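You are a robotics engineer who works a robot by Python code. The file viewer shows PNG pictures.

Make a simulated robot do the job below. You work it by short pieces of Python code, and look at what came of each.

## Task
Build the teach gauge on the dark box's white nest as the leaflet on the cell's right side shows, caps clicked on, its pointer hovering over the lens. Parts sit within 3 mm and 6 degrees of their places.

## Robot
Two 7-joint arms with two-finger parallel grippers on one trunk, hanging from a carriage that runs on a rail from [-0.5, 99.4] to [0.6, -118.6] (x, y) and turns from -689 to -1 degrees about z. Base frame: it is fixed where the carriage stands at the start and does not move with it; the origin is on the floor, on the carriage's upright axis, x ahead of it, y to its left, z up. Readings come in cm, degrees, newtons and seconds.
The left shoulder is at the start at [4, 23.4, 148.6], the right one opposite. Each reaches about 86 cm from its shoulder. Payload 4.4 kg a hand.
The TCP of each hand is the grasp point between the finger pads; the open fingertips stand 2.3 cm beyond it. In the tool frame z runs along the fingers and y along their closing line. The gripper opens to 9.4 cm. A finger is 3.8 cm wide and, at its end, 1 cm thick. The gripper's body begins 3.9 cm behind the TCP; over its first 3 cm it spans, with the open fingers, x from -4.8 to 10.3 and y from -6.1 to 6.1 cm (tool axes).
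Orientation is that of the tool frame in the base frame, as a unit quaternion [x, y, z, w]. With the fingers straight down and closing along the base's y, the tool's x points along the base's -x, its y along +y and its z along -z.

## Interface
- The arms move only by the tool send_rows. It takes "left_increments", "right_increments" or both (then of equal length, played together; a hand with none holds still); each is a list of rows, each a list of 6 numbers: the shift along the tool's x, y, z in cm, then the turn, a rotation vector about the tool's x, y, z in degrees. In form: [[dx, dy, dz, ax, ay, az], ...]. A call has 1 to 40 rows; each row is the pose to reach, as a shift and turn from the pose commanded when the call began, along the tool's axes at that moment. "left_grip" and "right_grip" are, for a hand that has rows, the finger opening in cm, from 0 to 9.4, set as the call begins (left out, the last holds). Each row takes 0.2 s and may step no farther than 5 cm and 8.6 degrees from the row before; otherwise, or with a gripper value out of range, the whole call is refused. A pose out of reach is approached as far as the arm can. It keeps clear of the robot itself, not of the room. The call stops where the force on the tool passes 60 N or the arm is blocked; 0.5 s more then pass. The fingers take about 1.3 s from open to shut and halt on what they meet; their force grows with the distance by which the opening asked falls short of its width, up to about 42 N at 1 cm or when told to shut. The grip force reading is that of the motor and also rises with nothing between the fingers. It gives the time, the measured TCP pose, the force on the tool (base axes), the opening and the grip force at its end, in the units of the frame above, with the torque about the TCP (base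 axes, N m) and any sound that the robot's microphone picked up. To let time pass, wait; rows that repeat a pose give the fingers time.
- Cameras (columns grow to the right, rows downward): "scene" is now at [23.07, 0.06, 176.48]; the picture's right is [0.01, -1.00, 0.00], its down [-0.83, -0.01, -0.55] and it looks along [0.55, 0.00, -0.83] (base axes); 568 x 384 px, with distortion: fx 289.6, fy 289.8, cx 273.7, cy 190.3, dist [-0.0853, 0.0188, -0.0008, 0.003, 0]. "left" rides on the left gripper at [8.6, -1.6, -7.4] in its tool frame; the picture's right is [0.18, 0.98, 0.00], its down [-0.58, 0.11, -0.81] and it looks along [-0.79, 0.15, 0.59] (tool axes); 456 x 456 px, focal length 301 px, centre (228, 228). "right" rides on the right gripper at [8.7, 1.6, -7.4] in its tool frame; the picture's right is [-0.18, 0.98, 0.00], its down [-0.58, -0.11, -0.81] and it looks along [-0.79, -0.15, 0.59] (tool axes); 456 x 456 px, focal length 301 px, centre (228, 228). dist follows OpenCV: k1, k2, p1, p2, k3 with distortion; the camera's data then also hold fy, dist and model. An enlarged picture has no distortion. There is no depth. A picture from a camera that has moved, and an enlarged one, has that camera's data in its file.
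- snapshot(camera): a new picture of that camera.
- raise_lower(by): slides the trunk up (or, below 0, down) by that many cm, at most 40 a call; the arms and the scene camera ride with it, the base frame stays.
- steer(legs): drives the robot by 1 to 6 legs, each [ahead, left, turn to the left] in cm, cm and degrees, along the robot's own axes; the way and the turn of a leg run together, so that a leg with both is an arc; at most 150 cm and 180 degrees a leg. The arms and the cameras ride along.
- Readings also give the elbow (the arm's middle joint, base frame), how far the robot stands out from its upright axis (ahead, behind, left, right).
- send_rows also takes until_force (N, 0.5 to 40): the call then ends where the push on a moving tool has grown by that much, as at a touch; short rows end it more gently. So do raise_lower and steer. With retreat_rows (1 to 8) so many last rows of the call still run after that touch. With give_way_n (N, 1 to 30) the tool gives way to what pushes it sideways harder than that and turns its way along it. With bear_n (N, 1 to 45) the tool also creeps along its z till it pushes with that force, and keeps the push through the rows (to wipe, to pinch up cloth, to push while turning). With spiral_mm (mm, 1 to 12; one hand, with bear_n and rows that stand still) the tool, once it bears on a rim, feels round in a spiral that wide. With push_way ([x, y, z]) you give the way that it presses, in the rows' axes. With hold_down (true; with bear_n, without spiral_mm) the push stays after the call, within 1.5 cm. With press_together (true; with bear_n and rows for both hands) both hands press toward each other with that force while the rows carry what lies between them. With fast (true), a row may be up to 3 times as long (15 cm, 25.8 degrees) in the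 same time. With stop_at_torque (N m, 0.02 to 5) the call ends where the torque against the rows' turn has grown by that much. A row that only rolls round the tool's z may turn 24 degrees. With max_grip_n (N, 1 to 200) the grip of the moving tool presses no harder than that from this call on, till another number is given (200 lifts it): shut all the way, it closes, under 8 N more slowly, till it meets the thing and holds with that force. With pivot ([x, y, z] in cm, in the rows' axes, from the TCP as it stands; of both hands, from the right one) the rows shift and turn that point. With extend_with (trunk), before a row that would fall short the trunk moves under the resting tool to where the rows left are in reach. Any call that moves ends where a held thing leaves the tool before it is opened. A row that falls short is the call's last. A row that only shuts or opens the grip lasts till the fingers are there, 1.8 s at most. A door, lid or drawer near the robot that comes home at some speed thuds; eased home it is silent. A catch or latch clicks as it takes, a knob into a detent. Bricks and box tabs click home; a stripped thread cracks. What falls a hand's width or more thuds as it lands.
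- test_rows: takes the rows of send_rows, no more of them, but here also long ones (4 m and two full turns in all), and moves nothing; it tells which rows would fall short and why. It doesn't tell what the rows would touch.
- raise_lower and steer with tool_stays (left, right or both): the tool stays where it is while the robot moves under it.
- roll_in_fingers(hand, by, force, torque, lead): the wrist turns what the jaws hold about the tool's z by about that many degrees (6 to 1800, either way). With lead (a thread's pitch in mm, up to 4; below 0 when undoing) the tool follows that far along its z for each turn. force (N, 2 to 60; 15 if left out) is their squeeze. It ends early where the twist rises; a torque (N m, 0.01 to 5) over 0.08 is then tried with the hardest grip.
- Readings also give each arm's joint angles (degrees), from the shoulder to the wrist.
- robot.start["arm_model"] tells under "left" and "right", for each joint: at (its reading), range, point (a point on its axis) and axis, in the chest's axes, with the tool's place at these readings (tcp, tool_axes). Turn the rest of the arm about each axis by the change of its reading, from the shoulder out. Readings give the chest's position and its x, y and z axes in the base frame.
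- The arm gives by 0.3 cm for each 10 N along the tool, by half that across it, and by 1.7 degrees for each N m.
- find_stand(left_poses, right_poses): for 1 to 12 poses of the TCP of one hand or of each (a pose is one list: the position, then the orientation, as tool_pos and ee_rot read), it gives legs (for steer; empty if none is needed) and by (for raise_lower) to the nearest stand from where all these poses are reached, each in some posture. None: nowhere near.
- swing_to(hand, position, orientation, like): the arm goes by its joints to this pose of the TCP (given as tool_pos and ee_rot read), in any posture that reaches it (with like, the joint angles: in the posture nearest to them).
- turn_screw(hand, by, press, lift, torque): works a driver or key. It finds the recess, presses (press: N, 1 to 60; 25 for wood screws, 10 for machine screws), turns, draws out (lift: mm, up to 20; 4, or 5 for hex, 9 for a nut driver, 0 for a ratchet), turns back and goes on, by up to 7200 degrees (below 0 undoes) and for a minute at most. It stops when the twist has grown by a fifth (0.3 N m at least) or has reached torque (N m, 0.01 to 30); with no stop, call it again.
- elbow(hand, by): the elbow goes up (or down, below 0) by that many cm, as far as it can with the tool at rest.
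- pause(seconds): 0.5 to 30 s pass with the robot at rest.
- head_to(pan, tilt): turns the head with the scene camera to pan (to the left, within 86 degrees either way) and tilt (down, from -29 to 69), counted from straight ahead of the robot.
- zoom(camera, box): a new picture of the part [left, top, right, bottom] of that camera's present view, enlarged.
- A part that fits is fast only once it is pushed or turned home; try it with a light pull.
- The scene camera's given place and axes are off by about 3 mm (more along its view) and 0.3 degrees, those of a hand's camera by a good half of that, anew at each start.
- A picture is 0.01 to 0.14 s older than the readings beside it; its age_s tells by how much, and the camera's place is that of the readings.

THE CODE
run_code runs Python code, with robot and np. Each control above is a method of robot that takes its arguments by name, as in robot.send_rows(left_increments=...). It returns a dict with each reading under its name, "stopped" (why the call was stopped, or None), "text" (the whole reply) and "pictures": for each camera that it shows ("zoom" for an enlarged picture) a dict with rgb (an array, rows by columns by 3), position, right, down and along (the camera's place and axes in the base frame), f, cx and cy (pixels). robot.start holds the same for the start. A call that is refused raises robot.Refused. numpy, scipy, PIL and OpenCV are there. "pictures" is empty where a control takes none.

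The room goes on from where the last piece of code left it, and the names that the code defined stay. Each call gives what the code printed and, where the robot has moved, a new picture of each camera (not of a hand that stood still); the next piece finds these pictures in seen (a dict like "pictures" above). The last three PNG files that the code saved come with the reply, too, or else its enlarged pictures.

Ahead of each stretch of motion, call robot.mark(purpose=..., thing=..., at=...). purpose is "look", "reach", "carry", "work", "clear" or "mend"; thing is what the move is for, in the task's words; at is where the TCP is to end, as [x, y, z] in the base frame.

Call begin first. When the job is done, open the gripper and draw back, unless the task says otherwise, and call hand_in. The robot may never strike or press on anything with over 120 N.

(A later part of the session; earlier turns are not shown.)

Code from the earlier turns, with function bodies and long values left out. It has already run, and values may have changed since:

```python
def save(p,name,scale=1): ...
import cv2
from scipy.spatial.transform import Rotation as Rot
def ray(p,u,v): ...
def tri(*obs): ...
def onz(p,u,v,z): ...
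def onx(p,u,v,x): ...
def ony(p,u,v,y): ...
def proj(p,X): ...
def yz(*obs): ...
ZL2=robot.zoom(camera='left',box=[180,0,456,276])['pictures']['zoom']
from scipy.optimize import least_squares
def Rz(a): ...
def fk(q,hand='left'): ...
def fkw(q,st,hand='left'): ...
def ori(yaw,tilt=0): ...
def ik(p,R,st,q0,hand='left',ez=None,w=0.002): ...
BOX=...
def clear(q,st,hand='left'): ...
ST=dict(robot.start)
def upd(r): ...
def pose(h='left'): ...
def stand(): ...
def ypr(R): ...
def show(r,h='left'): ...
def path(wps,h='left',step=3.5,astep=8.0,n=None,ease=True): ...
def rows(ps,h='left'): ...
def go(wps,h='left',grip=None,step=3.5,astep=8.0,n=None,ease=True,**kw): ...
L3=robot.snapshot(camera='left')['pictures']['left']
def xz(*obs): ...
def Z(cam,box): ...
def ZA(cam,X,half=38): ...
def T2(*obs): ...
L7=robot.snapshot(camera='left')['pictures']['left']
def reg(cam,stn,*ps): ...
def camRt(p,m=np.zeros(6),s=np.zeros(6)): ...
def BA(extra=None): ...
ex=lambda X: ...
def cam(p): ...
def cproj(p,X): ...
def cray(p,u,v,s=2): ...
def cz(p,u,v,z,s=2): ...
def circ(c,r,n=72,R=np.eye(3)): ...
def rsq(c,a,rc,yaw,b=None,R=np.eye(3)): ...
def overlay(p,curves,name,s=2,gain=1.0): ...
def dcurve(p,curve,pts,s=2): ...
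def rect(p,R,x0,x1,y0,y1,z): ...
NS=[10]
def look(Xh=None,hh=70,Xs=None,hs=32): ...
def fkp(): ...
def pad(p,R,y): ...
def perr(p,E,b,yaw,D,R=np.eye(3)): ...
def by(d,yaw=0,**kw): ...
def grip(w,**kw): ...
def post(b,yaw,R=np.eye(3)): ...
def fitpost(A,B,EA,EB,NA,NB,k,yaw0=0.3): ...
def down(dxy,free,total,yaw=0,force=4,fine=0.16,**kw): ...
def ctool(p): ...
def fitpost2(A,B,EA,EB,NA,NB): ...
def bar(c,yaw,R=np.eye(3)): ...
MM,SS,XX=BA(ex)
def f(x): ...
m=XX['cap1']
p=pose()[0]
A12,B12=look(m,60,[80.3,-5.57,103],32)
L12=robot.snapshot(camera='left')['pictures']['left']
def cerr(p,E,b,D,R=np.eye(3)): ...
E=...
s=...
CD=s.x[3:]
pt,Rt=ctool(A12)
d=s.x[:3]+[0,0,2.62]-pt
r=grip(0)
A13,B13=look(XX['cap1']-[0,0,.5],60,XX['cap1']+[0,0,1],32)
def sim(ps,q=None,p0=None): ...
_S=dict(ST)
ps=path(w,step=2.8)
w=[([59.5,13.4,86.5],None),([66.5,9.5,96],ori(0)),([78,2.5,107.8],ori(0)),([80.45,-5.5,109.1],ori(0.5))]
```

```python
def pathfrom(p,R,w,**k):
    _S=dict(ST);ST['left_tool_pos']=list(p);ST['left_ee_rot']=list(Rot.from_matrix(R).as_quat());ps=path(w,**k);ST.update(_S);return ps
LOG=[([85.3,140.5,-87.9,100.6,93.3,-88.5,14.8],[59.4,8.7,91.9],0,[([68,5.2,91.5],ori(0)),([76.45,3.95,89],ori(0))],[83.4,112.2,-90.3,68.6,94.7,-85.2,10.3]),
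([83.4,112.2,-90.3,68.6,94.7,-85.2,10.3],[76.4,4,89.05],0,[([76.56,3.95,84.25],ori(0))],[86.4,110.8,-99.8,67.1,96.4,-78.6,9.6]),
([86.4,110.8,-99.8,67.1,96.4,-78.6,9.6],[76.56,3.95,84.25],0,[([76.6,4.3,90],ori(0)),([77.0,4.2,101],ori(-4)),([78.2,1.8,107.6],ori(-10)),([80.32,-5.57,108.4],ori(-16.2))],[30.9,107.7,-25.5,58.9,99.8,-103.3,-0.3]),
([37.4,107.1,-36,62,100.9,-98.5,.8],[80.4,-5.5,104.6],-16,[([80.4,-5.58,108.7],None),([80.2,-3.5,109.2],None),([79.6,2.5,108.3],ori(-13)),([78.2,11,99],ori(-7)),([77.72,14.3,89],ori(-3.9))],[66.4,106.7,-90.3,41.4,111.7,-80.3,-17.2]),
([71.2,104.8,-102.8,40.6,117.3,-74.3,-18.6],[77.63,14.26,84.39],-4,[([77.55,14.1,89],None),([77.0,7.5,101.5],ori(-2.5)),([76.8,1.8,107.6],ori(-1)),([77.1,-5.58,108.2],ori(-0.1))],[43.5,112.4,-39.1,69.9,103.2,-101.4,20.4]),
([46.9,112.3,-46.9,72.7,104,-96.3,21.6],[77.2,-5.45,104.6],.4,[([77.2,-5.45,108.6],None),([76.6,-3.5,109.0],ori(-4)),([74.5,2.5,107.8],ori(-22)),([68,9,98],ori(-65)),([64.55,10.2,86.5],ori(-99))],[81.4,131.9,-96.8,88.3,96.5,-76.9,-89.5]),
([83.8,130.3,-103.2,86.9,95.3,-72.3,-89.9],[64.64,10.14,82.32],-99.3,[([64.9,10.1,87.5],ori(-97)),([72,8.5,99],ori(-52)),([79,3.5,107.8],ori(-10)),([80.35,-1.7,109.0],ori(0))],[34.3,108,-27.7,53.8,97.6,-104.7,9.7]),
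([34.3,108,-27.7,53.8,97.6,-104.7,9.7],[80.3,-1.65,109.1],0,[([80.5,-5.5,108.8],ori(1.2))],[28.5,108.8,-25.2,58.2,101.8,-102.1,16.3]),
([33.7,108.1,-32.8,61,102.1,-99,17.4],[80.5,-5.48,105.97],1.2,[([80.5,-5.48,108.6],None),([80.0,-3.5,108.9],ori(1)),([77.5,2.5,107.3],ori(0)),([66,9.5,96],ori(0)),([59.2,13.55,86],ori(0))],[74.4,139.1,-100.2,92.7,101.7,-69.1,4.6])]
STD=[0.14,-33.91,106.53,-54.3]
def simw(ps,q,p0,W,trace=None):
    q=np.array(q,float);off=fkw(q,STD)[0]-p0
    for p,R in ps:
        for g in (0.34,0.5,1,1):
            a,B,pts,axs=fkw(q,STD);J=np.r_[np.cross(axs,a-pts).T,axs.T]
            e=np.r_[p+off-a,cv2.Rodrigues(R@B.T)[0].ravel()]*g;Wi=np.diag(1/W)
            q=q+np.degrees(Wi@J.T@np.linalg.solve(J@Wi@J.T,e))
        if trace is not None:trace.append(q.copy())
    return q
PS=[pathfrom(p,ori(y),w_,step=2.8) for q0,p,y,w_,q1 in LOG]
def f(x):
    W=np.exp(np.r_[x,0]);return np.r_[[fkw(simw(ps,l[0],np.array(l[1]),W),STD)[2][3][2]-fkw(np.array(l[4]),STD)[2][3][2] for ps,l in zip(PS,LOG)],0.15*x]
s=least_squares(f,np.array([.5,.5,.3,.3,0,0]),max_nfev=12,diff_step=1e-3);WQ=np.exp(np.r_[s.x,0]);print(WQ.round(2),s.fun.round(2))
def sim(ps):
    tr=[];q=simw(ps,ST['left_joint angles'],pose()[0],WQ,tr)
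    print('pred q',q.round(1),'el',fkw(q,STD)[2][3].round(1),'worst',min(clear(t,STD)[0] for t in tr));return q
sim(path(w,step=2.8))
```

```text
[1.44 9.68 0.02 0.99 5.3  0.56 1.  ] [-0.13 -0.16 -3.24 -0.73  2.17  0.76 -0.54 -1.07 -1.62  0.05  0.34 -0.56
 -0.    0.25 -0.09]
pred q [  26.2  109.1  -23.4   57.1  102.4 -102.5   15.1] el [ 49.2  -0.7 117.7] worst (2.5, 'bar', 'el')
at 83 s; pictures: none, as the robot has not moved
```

```python
def carry(w,zsplit=102.5,margin=2.0):
    ps=path(w,step=2.8);k=next(i for i,(p,_) in enumerate(ps) if p[2]>zsplit)
    r=robot.send_rows(left_increments=rows(ps[:k+1]));show(r);assert r['stopped'] is None
    tr=[];simw(ps[k+1:],ST['left_joint angles'],pose()[0],WQ,tr);c=min(clear(t,STD)[0] for t in tr);print('rest worst',c)
    if c[0]<margin:
        r=robot.elbow(hand='left',by=-float(margin+2-c[0]));show(r)
    r=robot.send_rows(left_increments=rows(ps[k+1:]));show(r);return r
robot.mark(purpose='carry',thing='first cap onto the middle post',at=[80.45,-5.5,107.4])
r=carry(w)
A14,B14=look([79.6,-5.5,106.1],85,[80.3,-5.57,103],32)
overlay(A14,[],'z1.png',gain=1.5);overlay(B14,[],'z2.png',gain=1.5)
```

```text
t 85.6 stopped None | pos [ 73.66   5.99 104.02] ypr [0.23 0.11 0.23] F [0.2, -0.2, 0.1] M [-0.01, -0.02, 0.02] w 1.65 gf 41.7
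  q [54.9, 120.9, -62.1, 68.6, 106.9, -93.6, 6.7] el [40.94, 6.8, 117.54] stand [0.2, -33.91, 106.56, -54.2] [(3.3, 'bar', 'el'), (9.7, 'cable', 'fa')]
  > left joints allow a turn about the tool's z of: [180.0, -190.0]
rest worst (1.4, 'bar', 'el')
t 86.2 stopped None | pos [ 73.61   6.   104.03] ypr [ 0.23 -0.    0.11] F [0.2, 0.1, -0.5] M [-0.04, -0.04, -0.01] w 1.65 gf 42.6
  q [61.7, 119.2, -61.7, 68.6, 101.3, -97.7, 7.8] el [41.28, 7.14, 115.5] stand [0.15, -33.91, 106.53, -54.3] [(5.1, 'bar', 'fa'), (9.3, 'cable', 'fa')]
t 88.1 stopped None | pos [ 80.49  -5.46 109.11] ypr [0.23 0.   0.  ] F [0.6, -0.2, 0.3] M [0.0, -0.02, 0.0] w 1.65 gf 42.8
  q [27.6, 108.6, -23.4, 57.4, 101.1, -103.3, 15.0] el [49.58, -0.35, 117.43] stand [0.13, -33.77, 106.42, -54.3] [(2.9, 'bar', 'el'), (12.4, 'leaf1', 'sh')]
  > left joints allow a turn about the tool's z of: [180.0, -160.0]
at 88 s; pictures: scene, left, z1.png, z2.png
```

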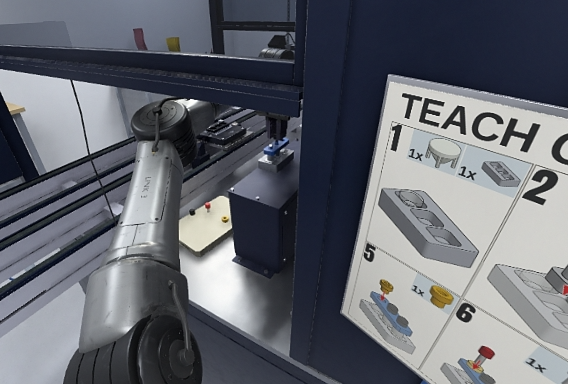

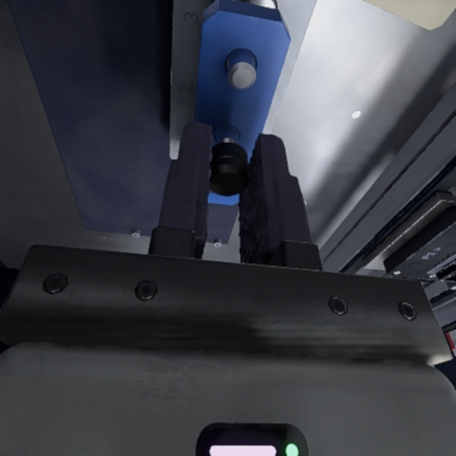

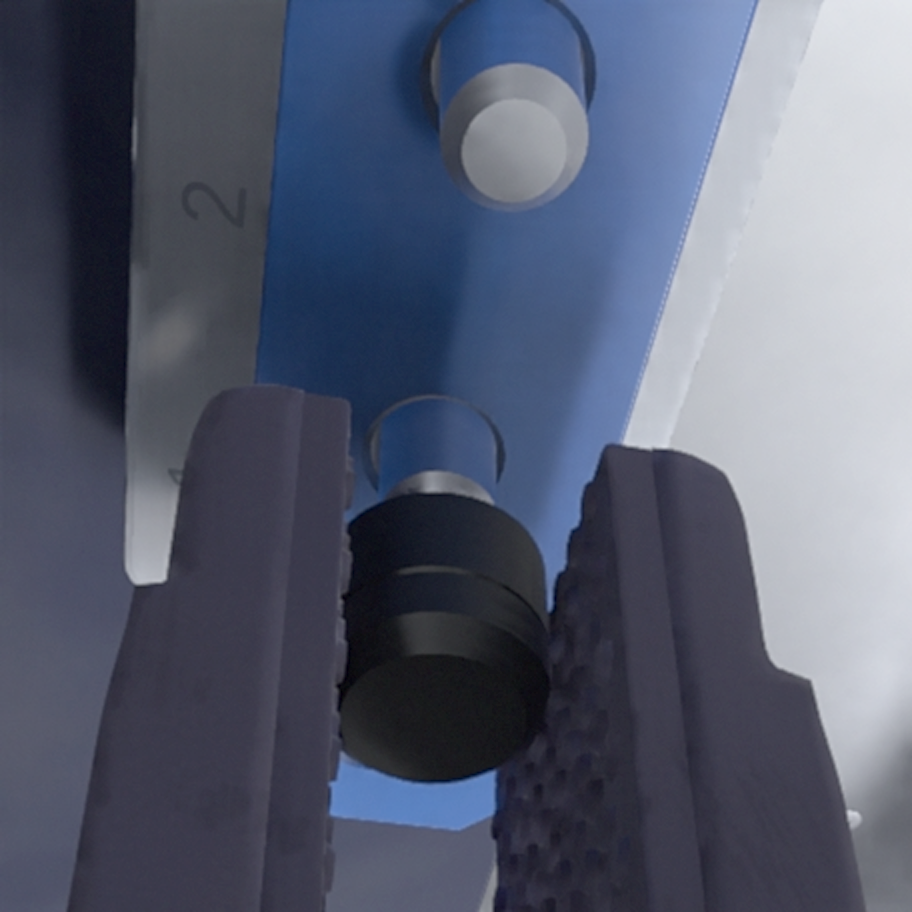

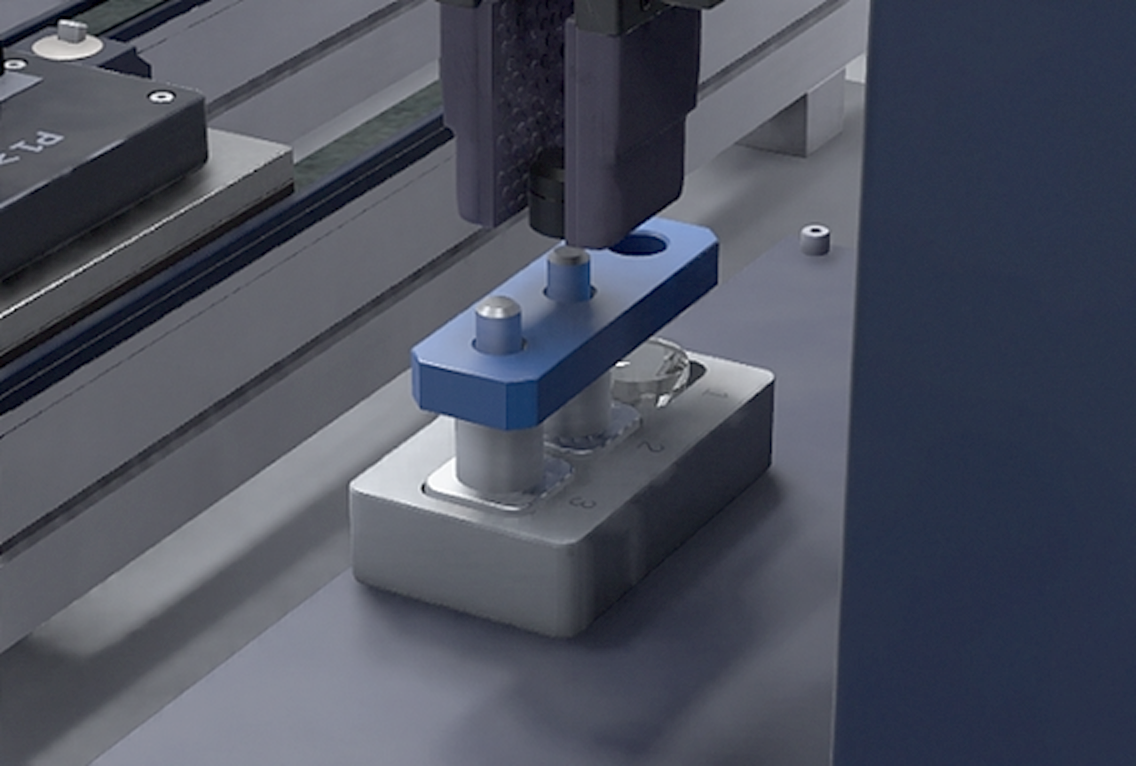

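```python
def fitcap(A,B,EC,ECB,P3,P2,PB,k):
    pt,Rt=ctool(A)
    def f(x):
        SS[B['stn']]=np.r_[x[:3],0,0,0]
        p3=np.r_[x[3:5],x[7]];p2=np.r_[x[5:7],x[7]];M=Rot.from_rotvec(np.radians([x[11],x[12],0])).as_matrix()
        e=cerr(A,EC,x[8:11],CD,M)+cerr(B,ECB,x[8:11],CD,M)
        for p,E in ((p3,P3),(p2,P2)):
            for key,v in E.items():
                dz,r=dict(pt=(0,.355),pc=(.157,.501),hole=(1.0,.632))[key];e+=list(dcurve(A,circ(p-[0,0,dz],r),v)*(0.4 if key=='hole' else 1))
        for j,uv in PB.items(): e+=list(cproj(B,p3 if j==3 else p2)[0]*2-uv)
        return e+list(x[:3]/.15)+[x[11]/.5,x[12]/.5,(x[10]-pt[2]+2.62)/.08,(np.hypot(x[5]-x[3],x[6]-x[4])-3.255)/.02,(x[6]-x[4]-.1)/.1]
    s=least_squares(f,np.r_[0,0,0,77.25,-5.5,80.5,-5.4,105.75,pt-[0,0,2.62],0,0]);x=s.x;f(x)
    print(x.round(3).tolist(),'rms',s.fun.std().round(2),'max',np.abs(s.fun).max().round(1))
    d=np.r_[x[3:5] if k==3 else x[5:7],x[7]]-x[8:11];print('offset',d.round(3),'cap in tool',(Rt.T@(x[8:11]-pt)).round(2));return x,d
EC=dict(b=[(438,493),(385,501),(352,522),(490,505),(530,540)],c=[(437,612),(380,622),(500,628)],t=[(437,654),(341,718),(527,720),(433,781),(370,670),(375,767),(495,767)])
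ECB=dict(b=[(530,222),(543,233),(562,237)])
P3=dict(pt=[(461,150),(567,150),(515,99),(512,202)],pc=[(440,137),(589,137),(518,63)],hole=[(596,65),(423,70)])
P2=dict(pc=[(437,470),(400,481),(475,481),(494,502)],hole=[(437,394),(365,450),(505,455)])
x,d=fitcap(A14,B14,EC,ECB,P3,P2,{3:(498,303),2:(569,252)},2)
```

```text
[-0.003, -0.088, -0.154, 77.44, -5.432, 80.714, -5.34, 105.653, 80.671, -5.378, 106.365, -0.096, -0.174] rms 0.97 max 2.4
offset [ 0.043  0.038 -0.712] cap in tool [-0.07  0.1   2.8 ]
at 88 s; pictures: none, as the robot has not moved
```

```python
Z0=pose()[0][2];print(fkp())
r=down(d,0.5,0.712+1.0+0.12,force=6);print(fkp())
A15,B15=look([79.6,-5.5,105.3],85,[80.3,-5.57,103],32)
overlay(A15,[],'z1.png',gain=1.5);overlay(B15,[],'z2.png',gain=1.5)
```

```text
[ 80.52  -5.71 109.34]
t 90.6 stopped None | pos [ 80.56  -5.52 107.52] ypr [0.23 0.   0.  ] F [-0.6, -0.7, 4.5] M [-0.01, 0.04, 0.0] w 1.65 gf 42.4
  q [31.1, 108.0, -27.9, 59.1, 101.1, -101.6, 15.7] el [49.07, 0.03, 116.54] stand [0.17, -33.76, 106.43, -54.3] [(3.6, 'bar', 'el'), (12.4, 'leaf1', 'sh')]
  > left joints allow a turn about the tool's z of: [180.0, -160.0]
  > heard: snap
  moved [ 0.07 -0.06 -1.59]
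[ 80.56  -5.7  107.67]
at 91 s; pictures: scene, left, z1.png, z2.png
```

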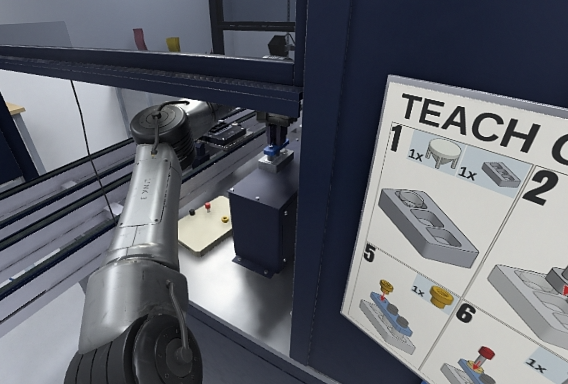

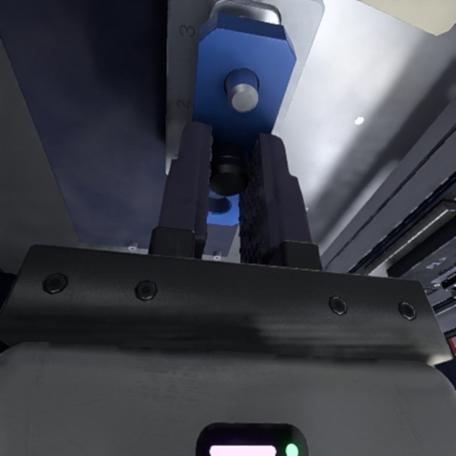

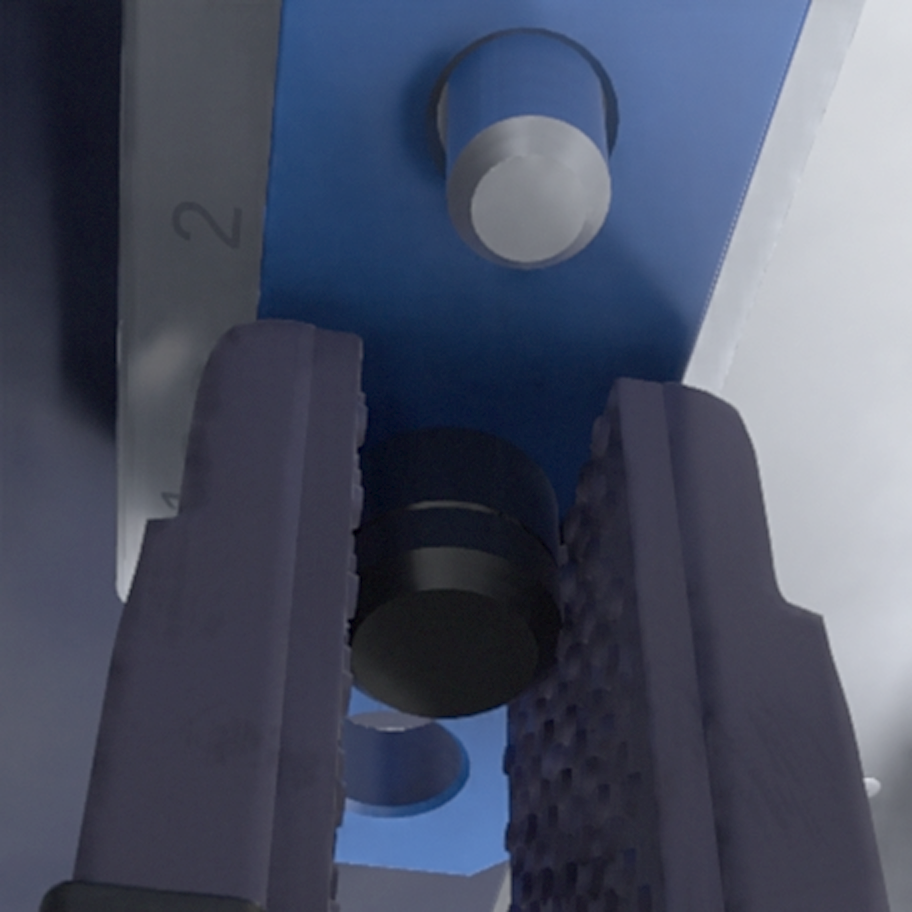

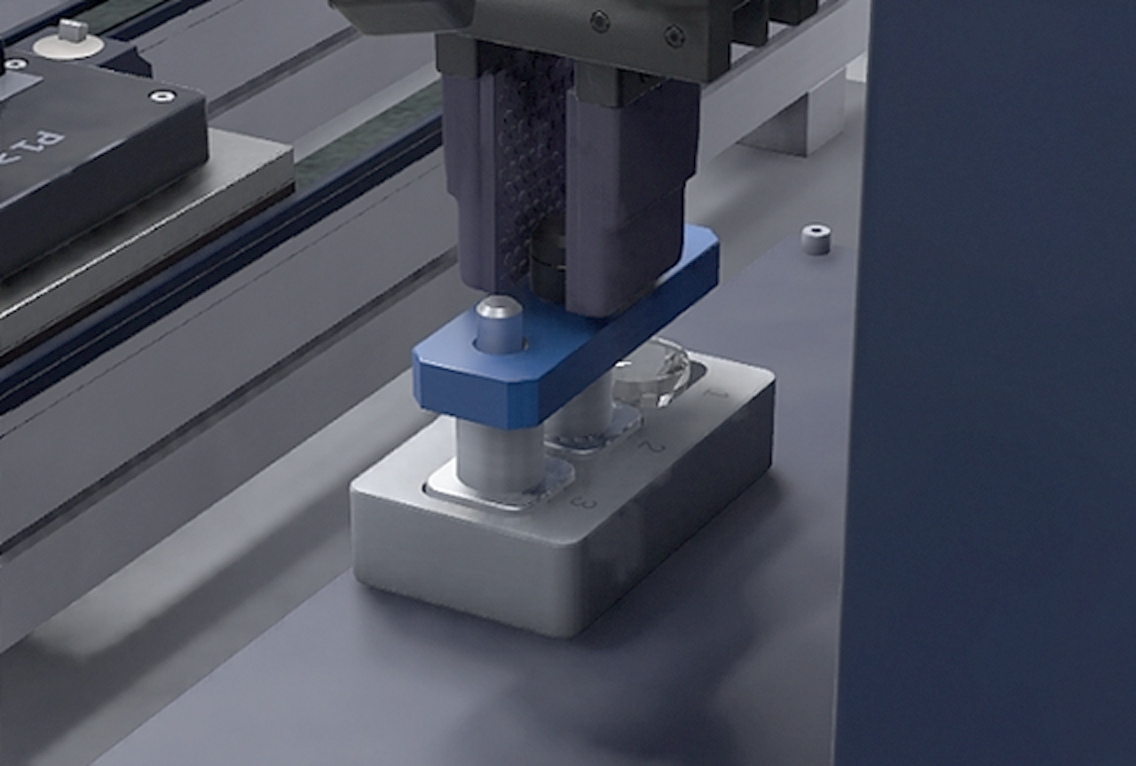

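```python
robot.mark(purpose='work',thing='first cap: press home and light pull',at=[80.55,-5.5,107.7])
r=robot.send_rows(left_increments=[[0,0,.13,0,0,0],[0,0,.26,0,0,0]]);show(r);print(fkp())
r=robot.send_rows(left_increments=[[0,0,-.25,0,0,0],[0,0,-.48,0,0,0],[0,0,-.64,0,0,0]]);show(r);print(fkp())
A16,B16=look([79.6,-5.5,105.3],85,[80.3,-5.57,103],32)
im=np.hstack([B15['rgb'][100:330,160:400],B16['rgb'][100:330,160:400]]);save({'rgb':255*(im/255.)**(1/1.4)},'z2.png',3)
```

```text
t 91.3 stopped None | pos [ 80.55  -5.51 107.52] ypr [ 0.23 -0.34 -0.12] F [-0.4, -1.1, 9.8] M [-0.01, 0.04, -0.04] w 1.65 gf 42.0
  q [31.8, 108.1, -28.7, 59.6, 101.2, -101.3, 15.9] el [48.92, 0.33, 116.74] stand [0.27, -33.89, 106.36, -54.3] [(3.7, 'bar', 'el'), (12.2, 'leaf1', 'sh')]
  > left joints allow a turn about the tool's z of: [180.0, -160.0]
[ 80.49  -5.72 107.55]
t 92.3 stopped None | pos [ 80.55  -5.43 107.62] ypr [ 0.11 -0.    0.11] F [0.0, -0.1, -1.4] M [0.03, -0.01, 0.0] w 1.65 gf 42.1
  q [30.8, 107.9, -27.4, 59.0, 100.9, -101.8, 15.7] el [49.23, -0.04, 116.5] stand [0.15, -33.85, 106.35, -54.3] [(3.7, 'bar', 'el'), (12.4, 'leaf1', 'sh')]
  > left joints allow a turn about the tool's z of: [180.0, -160.0]
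[ 80.58  -5.76 107.73]
at 92 s; pictures: scene, z2.png
```

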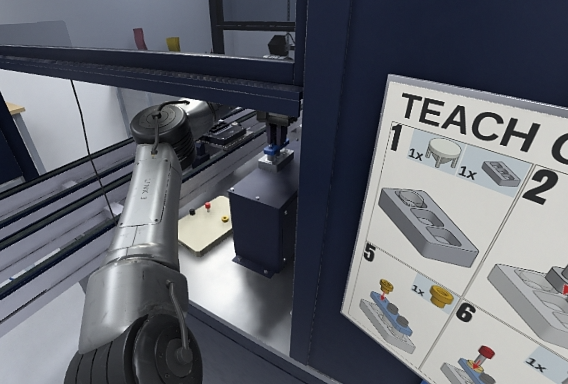

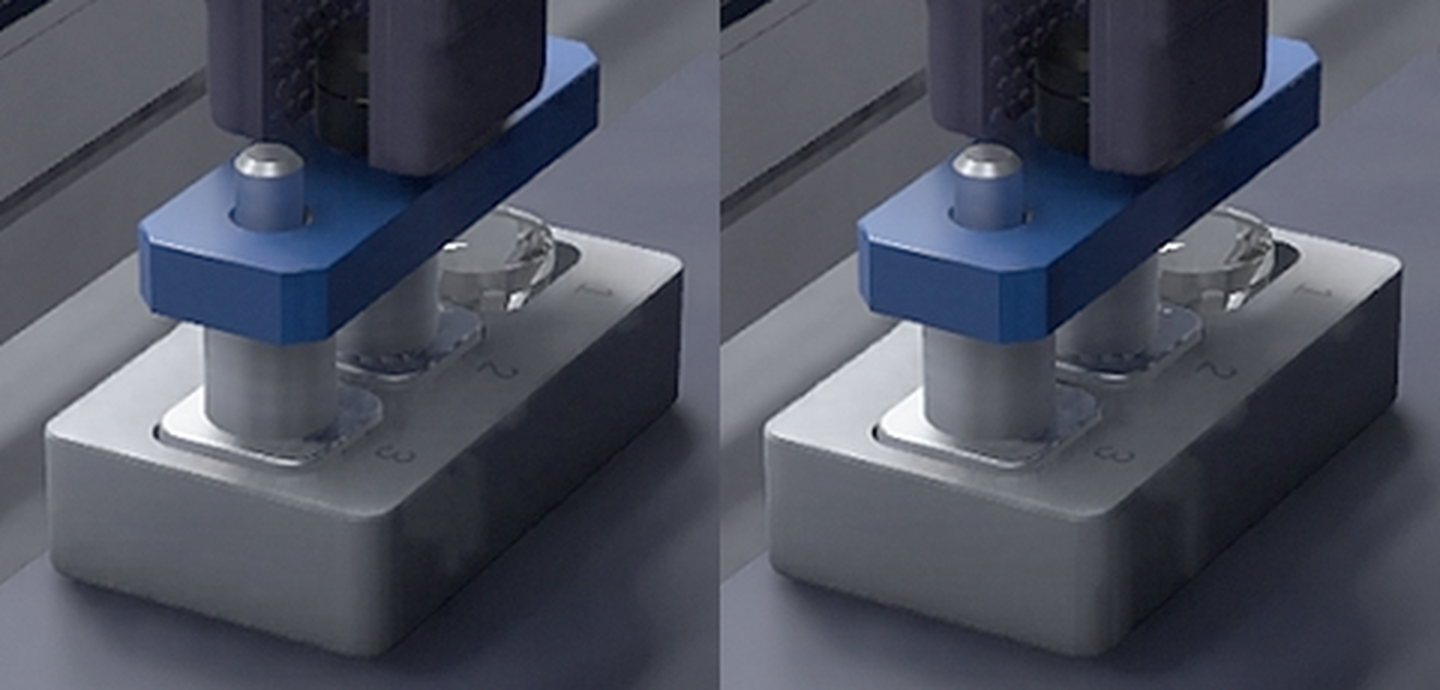

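```python
r=robot.send_rows(left_increments=[[0,0,-.16,0,0,0]]);show(r);print(fkp())
A16,B16=look([79.6,-5.5,105.3],85,[80.3,-5.57,103],32)
im=np.hstack([B15['rgb'][100:330,160:400],B16['rgb'][100:330,160:400]]);save({'rgb':255*(im/255.)**(1/1.4)},'z2.png',3)
```

```text
t 92.6 stopped None | pos [ 80.45  -5.54 107.67] ypr [ 0.11 -0.    0.11] F [0.3, 0.8, -1.7] M [-0.01, 0.02, -0.01] w 1.65 gf 42.2
  q [30.6, 107.9, -27.0, 58.9, 100.9, -102.0, 15.6] el [49.23, -0.04, 116.5] stand [0.16, -33.85, 106.36, -54.3] [(3.7, 'bar', 'el'), (12.3, 'leaf1', 'sh')]
  > left joints allow a turn about the tool's z of: [180.0, -160.0]
[ 80.57  -5.81 107.87]
at 93 s; pictures: scene, z2.png
```

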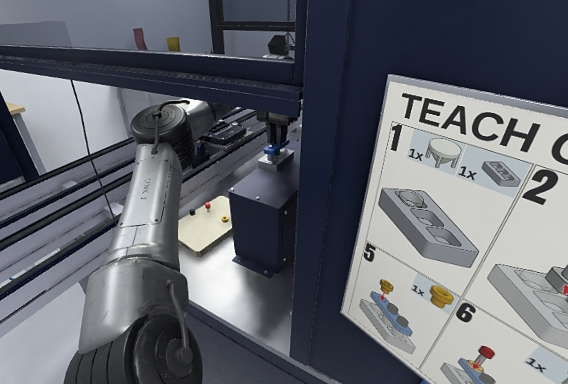

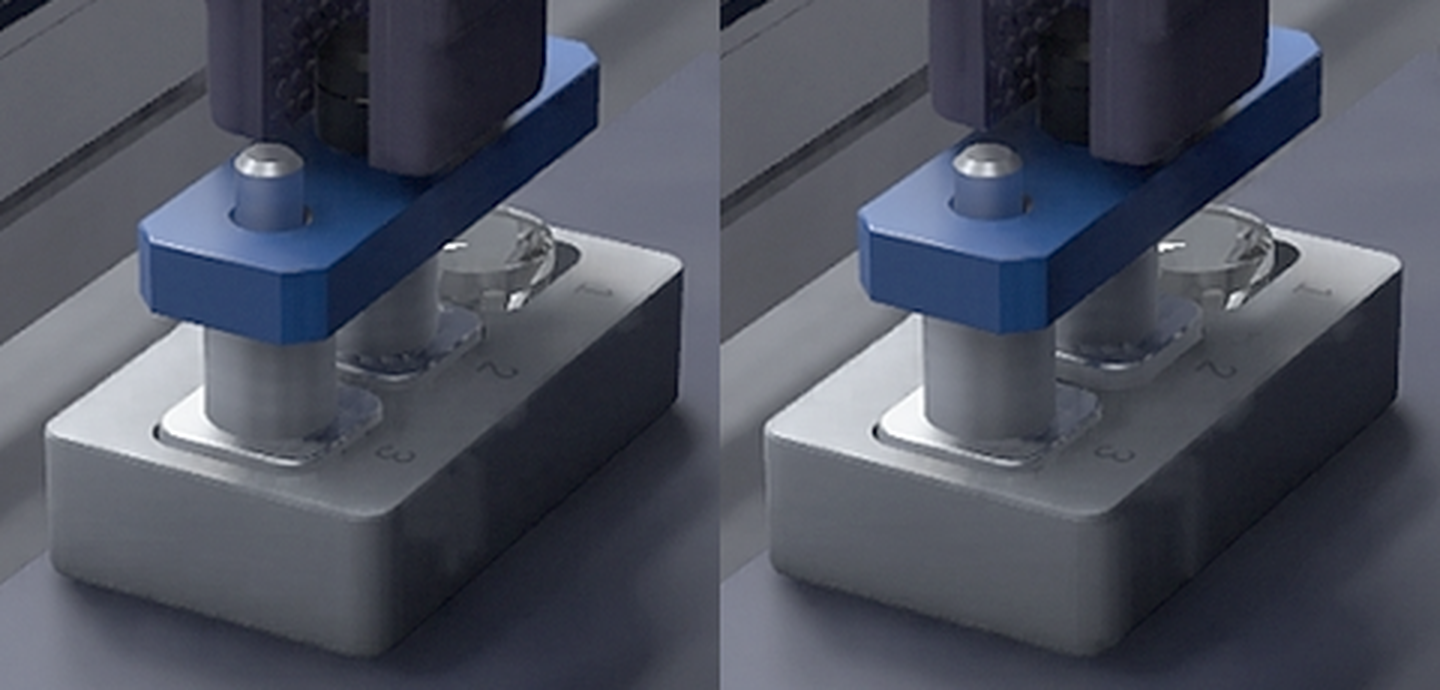

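```python
r=robot.send_rows(left_increments=[[0,0,.16,0,0,0],[0,0,.34,0,0,0]]);show(r);print(fkp())
TPC=pose()[0].copy()
robot.mark(purpose='clear',thing='first cap',at=[80.5,-5.5,109.3])
r=grip(3.4)
def xl(y,z,x0=48,x1=100): return np.array([[x_,y,z] for x_ in np.linspace(x0,x1,20)])
c=[xl(23.3,89.0),xl(23.3,80.0),xl(26.5,89.0)]
overlay(L7,[xl(23.3,89.0,55),xl(23.3,80.0,55),xl(26.5,89.0,55)],'z1.png',gain=1.5);overlay(ZL2,c,'z2.png',gain=1.5);overlay(L3,c,'z3.png',gain=1.5)
```

```text
t 93.3 stopped None | pos [ 80.41  -5.52 107.47] ypr [ 0.23 -0.    0.11] F [-1.1, -0.3, 2.2] M [-0.02, 0.03, 0.0] w 1.65 gf 42.4
  q [31.3, 107.9, -27.8, 59.3, 100.9, -101.7, 15.8] el [49.16, -0.0, 116.36] stand [0.19, -33.84, 106.37, -54.3] [(3.7, 'bar', 'el'), (12.3, 'leaf1', 'sh')]
  > left joints allow a turn about the tool's z of: [180.0, -160.0]
[ 80.54  -5.81 107.68]
t 94.1 stopped None | pos [ 80.52  -5.54 107.45] ypr [ 0.23 -0.    0.11] F [-0.7, 0.7, -0.2] M [0.02, -0.04, 0.03] w 3.41 gf 0.0
  q [31.4, 107.9, -28.1, 59.3, 100.9, -101.6, 15.8] el [49.16, -0.0, 116.36] stand [0.18, -33.84, 106.36, -54.3] [(3.8, 'bar', 'el'), (12.3, 'leaf1', 'sh')]
  > left_mean force: [-0.16, -0.07, 0.77]
  > right_mean force: [0.22, 0.04, -0.27]
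  > left joints allow a turn about the tool's z of: [180.0, -160.0]
at 94 s; pictures: scene, left, z1.png, z2.png, z3.png
```

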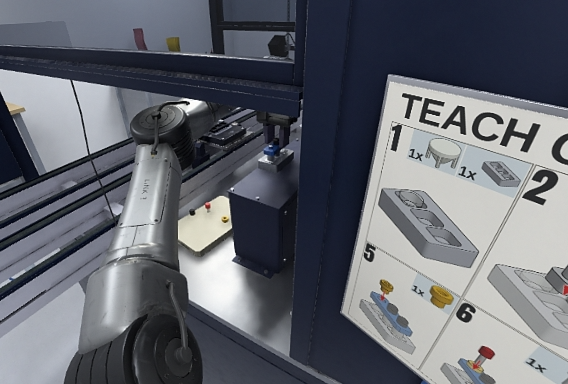

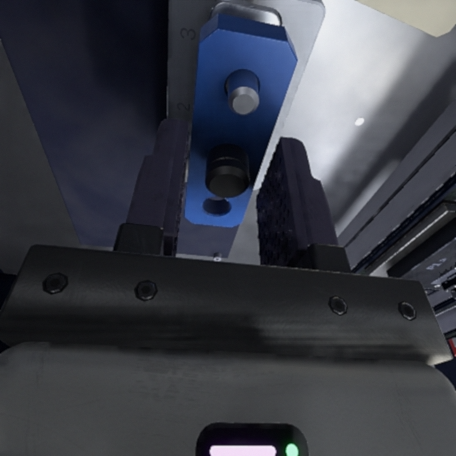

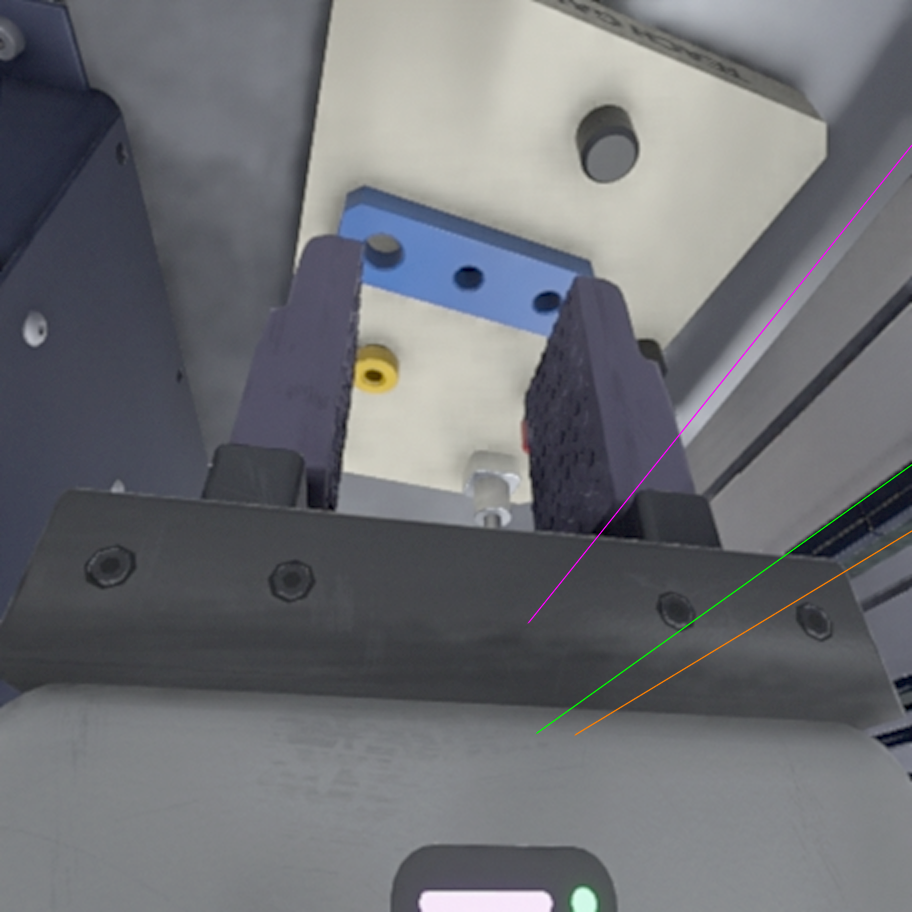

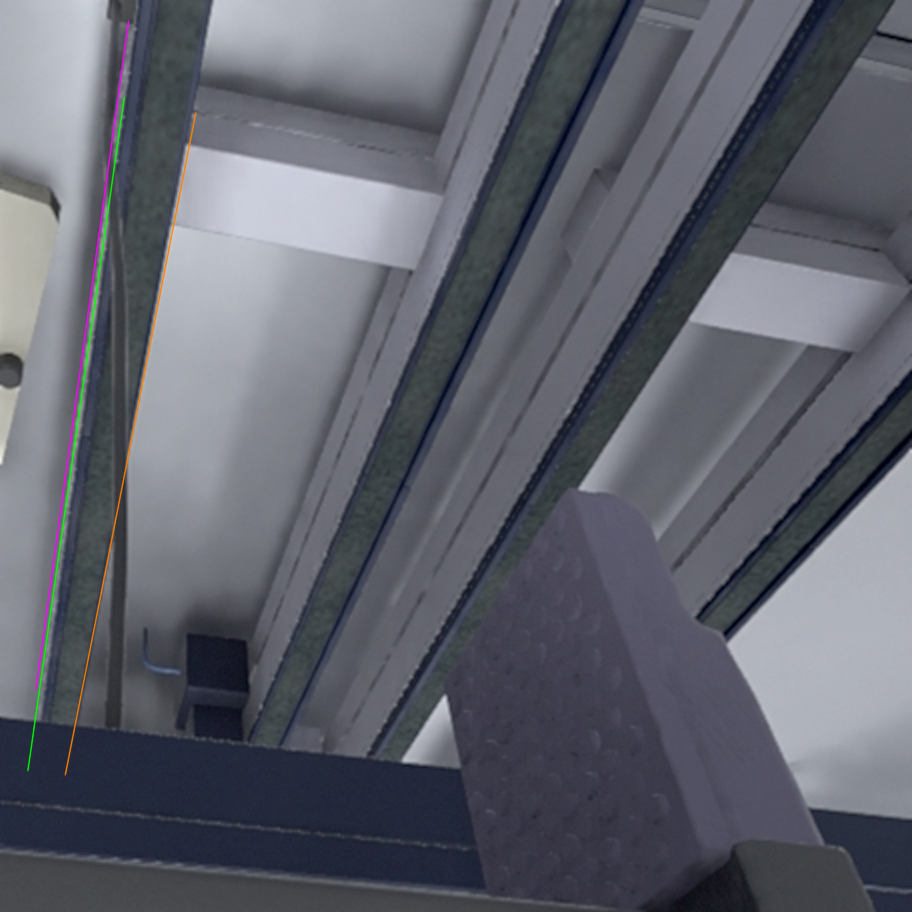

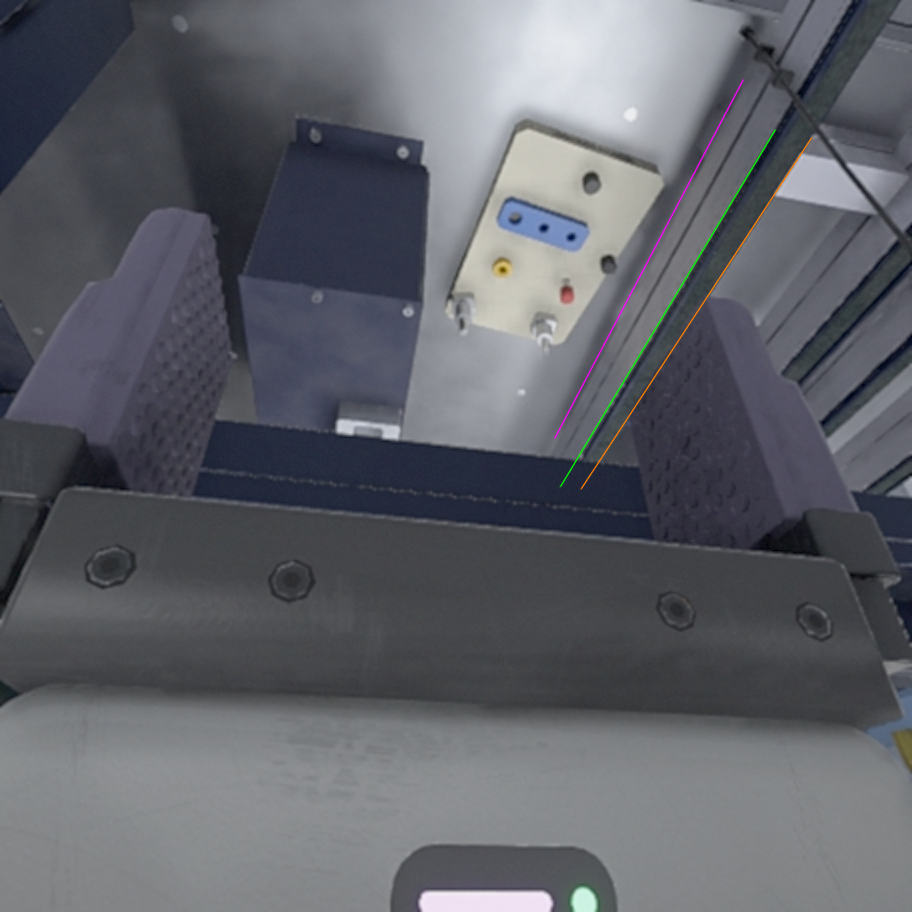

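```python
BOX['conv']=([-60,23.3,70],[200,72,89.8])
m=XX['cap2'];RC2=ori(95,12);tcp=np.r_[m[:2],79.72+0.55]-2.3*RC2[:,2];print(tcp,RC2[:,2])
robot.mark(purpose='reach',thing='second cap',at=[float(v) for v in tcp])
p=pose()[0]
w=[([p[0],p[1],109.3],None),([80.1,-3.5,109.5],ori(3,1)),([78,2.5,107.8],ori(20,4)),([70.5,14,97],ori(65,10)),(np.r_[tcp[:2],87.2],RC2)]
print(robot.test_rows(left_increments=rows(path(w,step=2.8)))['text']);sim(path(w,step=2.8))
print(np.array([p for p,_ in path(w,step=2.8)])[:5].round(2))
```

```text
[67.91623231 18.37384003 82.51973948] [-0.0181207   0.20712052 -0.9781476 ]
every row is in reach
pred q [ 68.7 125.  -98.   71.6  97.9 -71.1  95.5] el [ 37.4   9.9 113. ] worst (2.9, 'bar', 'el')
[[ 80.52  -5.54 108.67]
 [ 80.4   -4.9  109.44]
 [ 79.67  -1.94 109.34]
 [ 78.77   0.67 108.56]
 [ 77.77   2.99 107.57]]
at 94 s; pictures: scene
```

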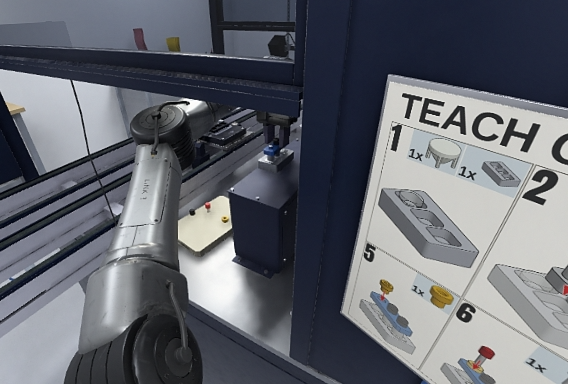

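```python
r=go(w,step=2.8)
A17,B17=look(m,60,m+[0,0,6],48)
p,R=pose()
save(A17,'z1.png',2)
overlay(B17,[rect(p,R,-3.3,3.3,-4.8,4.8,-3.9),xl(23.35,89.0)],'z2.png',gain=1.5)
B17n=ZA('scene',[80.3,-5.57,103],32);save(B17n,'z3.png',2)
```

```text
t 97.8 stopped None | pos [67.78 18.36 87.14] ypr [ 94.87 -11.54   0.16] F [0.3, 0.8, 0.3] M [0.01, -0.01, 0.01] w 3.41 gf 0.1
  q [64.2, 124.6, -98.4, 71.3, 102.4, -68.1, 94.4] el [37.97, 9.39, 114.32] stand [0.19, -33.81, 106.56, -54.3] [(5.5, 'cable', 'fa'), (7.4, 'bar', 'el')]
  > left joints allow a turn about the tool's z of: [260.0, -80.0]
at 98 s; pictures: scene, left, z1.png, z2.png, z3.png
```

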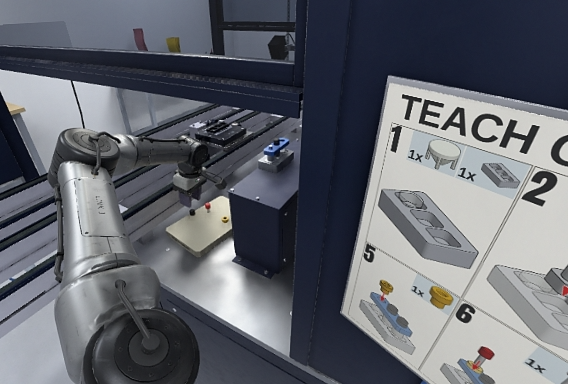

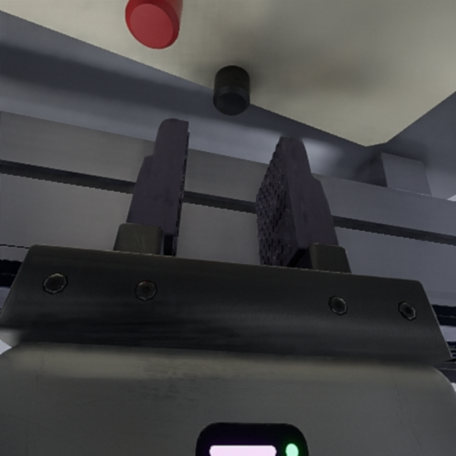

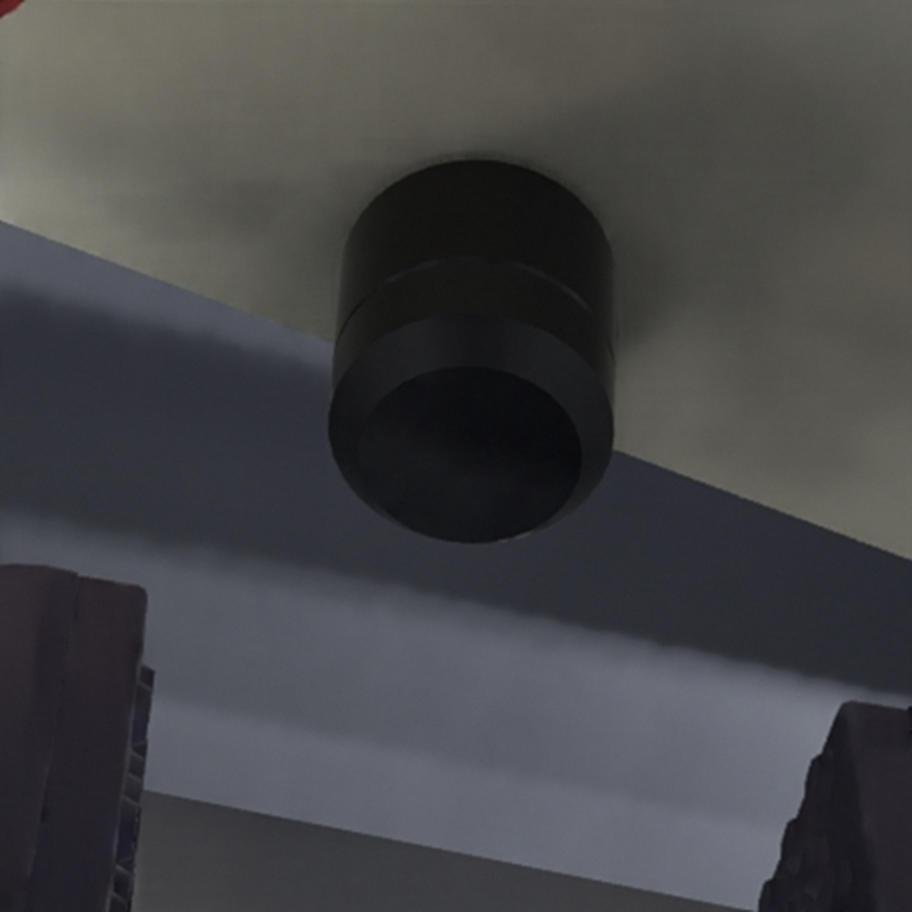

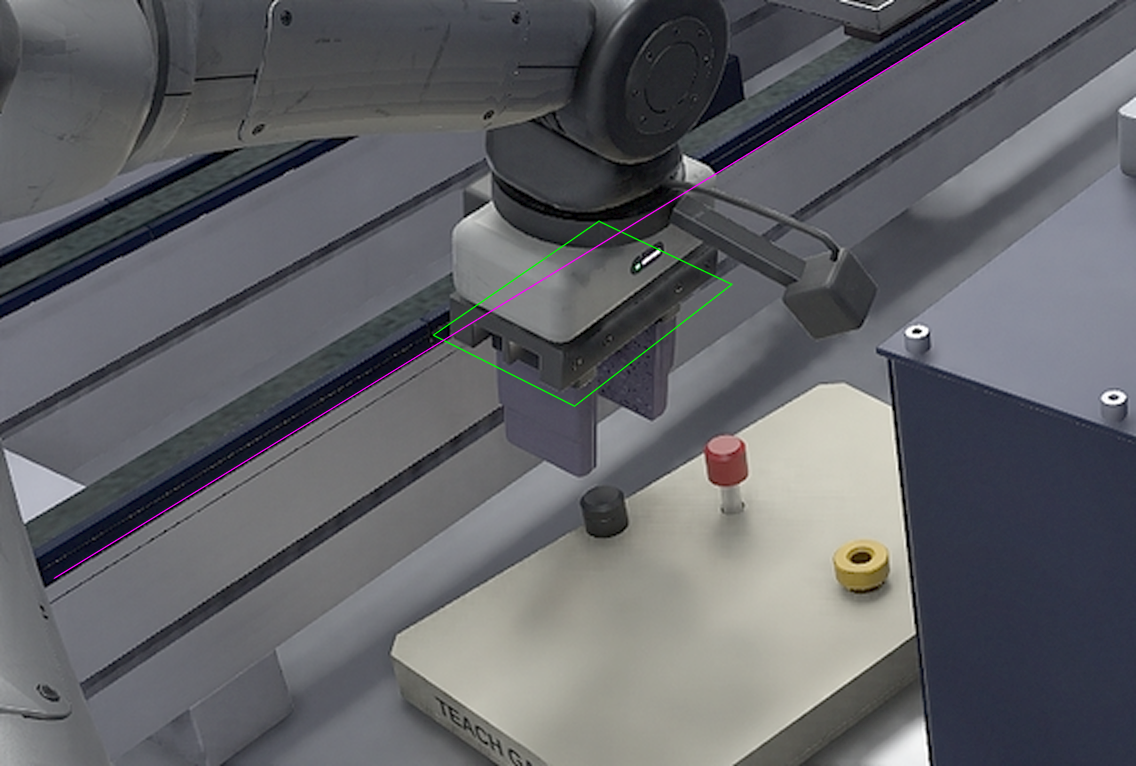

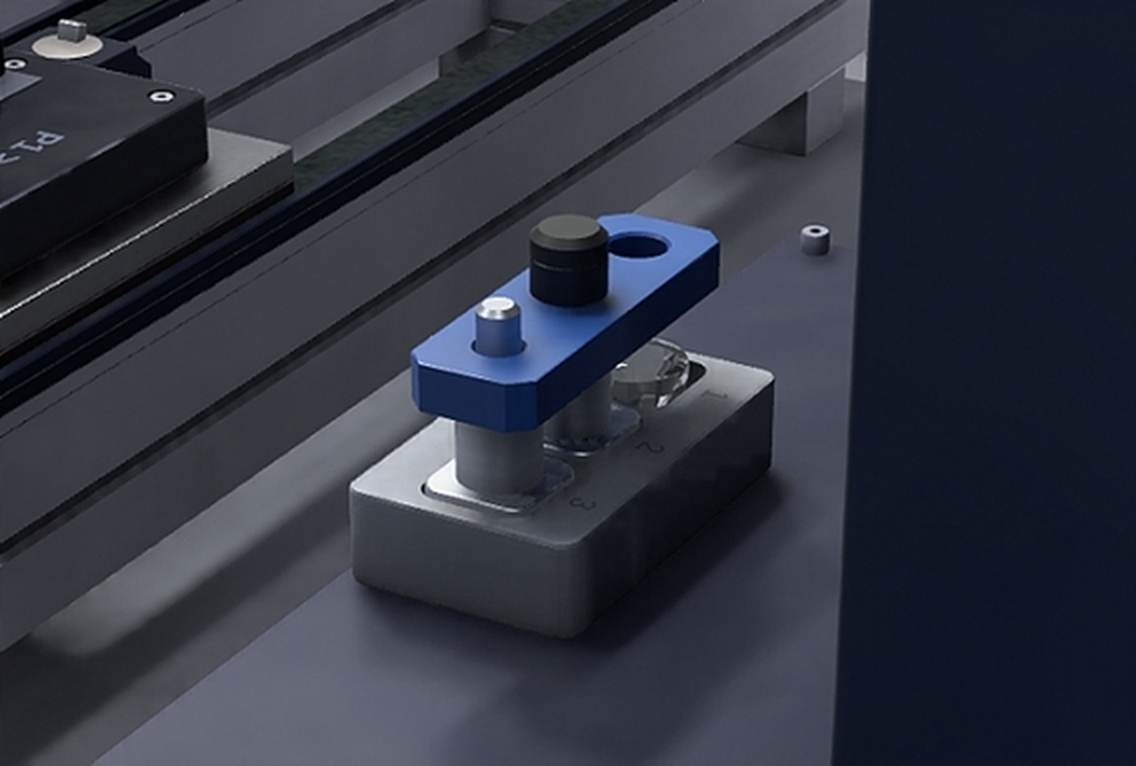

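```python
E=dict(b=[(478,159),(410,175),(358,218),(550,179),(598,225)],c=[(329,425),(614,432),(472,314),(355,495),(585,495),(390,336),(560,342)],t=[(358,455),(582,458),(472,367),(471,543)])
s=least_squares(lambda x:cerr(A17,E,x[:3],CD)+[(x[2]-79.72)/.08],[67.87,18.85,79.72]);print(s.x.round(3),s.fun.std())
pt,Rt=ctool(A17);d=s.x+[0,0,0.55]-2.3*Rt[:,2]-pt;print(d,pt,ypr(Rt))
assert np.abs(d[:2]).max()<0.5
r=down(d,-d[2]-0.3,-d[2],force=4,left_grip=3.0);assert r['stopped'] is None
r=grip(0)
RG=pose()[1]
A18,=look(XX['cap2']-[0,0,.5],60);overlay(A18,[],'z1.png',gain=1.6)
```

```text
[67.689 18.875 79.751] 1.111845992675034
[-0.15107793  0.0252919  -4.60298583] [67.88542265 18.38999859 87.15687451] [ 94.84 -11.57   0.16]
t 100.3 stopped None | pos [67.69 18.32 82.5 ] ypr [ 94.87 -11.54   0.16] F [-0.5, 0.0, 0.6] M [-0.01, 0.02, -0.01] w 2.99 gf 0.4
  q [67.7, 121.9, -106.1, 70.1, 102.4, -62.9, 95.0] el [38.85, 9.5, 112.29] stand [0.2, -33.81, 106.56, -54.3] [(5.8, 'cable', 'fa'), (6.4, 'conv', 'wr')]
  > left joints allow a turn about the tool's z of: [260.0, -80.0]
  moved [-0.09 -0.04 -4.64]
t 101.3 stopped None | pos [67.7  18.32 82.5 ] ypr [ 9.529e+01 -1.162e+01  3.000e-02] F [1.2, -0.1, -0.6] M [-0.01, 0.02, 0.01] w 1.68 gf 42.1
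  q [67.6, 121.9, -106.0, 70.0, 102.5, -63.0, 95.4] el [39.21, 9.09, 112.21] stand [0.2, -33.81, 106.55, -54.3] [(5.8, 'cable', 'fa'), (6.5, 'conv', 'wr')]
  > left_mean force: [0.02, 0.28, -0.07]
  > right_mean force: [0.06, 0.2, -0.25]
  > left joints allow a turn about the tool's z of: [260.0, -80.0]
at 101 s; pictures: scene, left, z1.png
```

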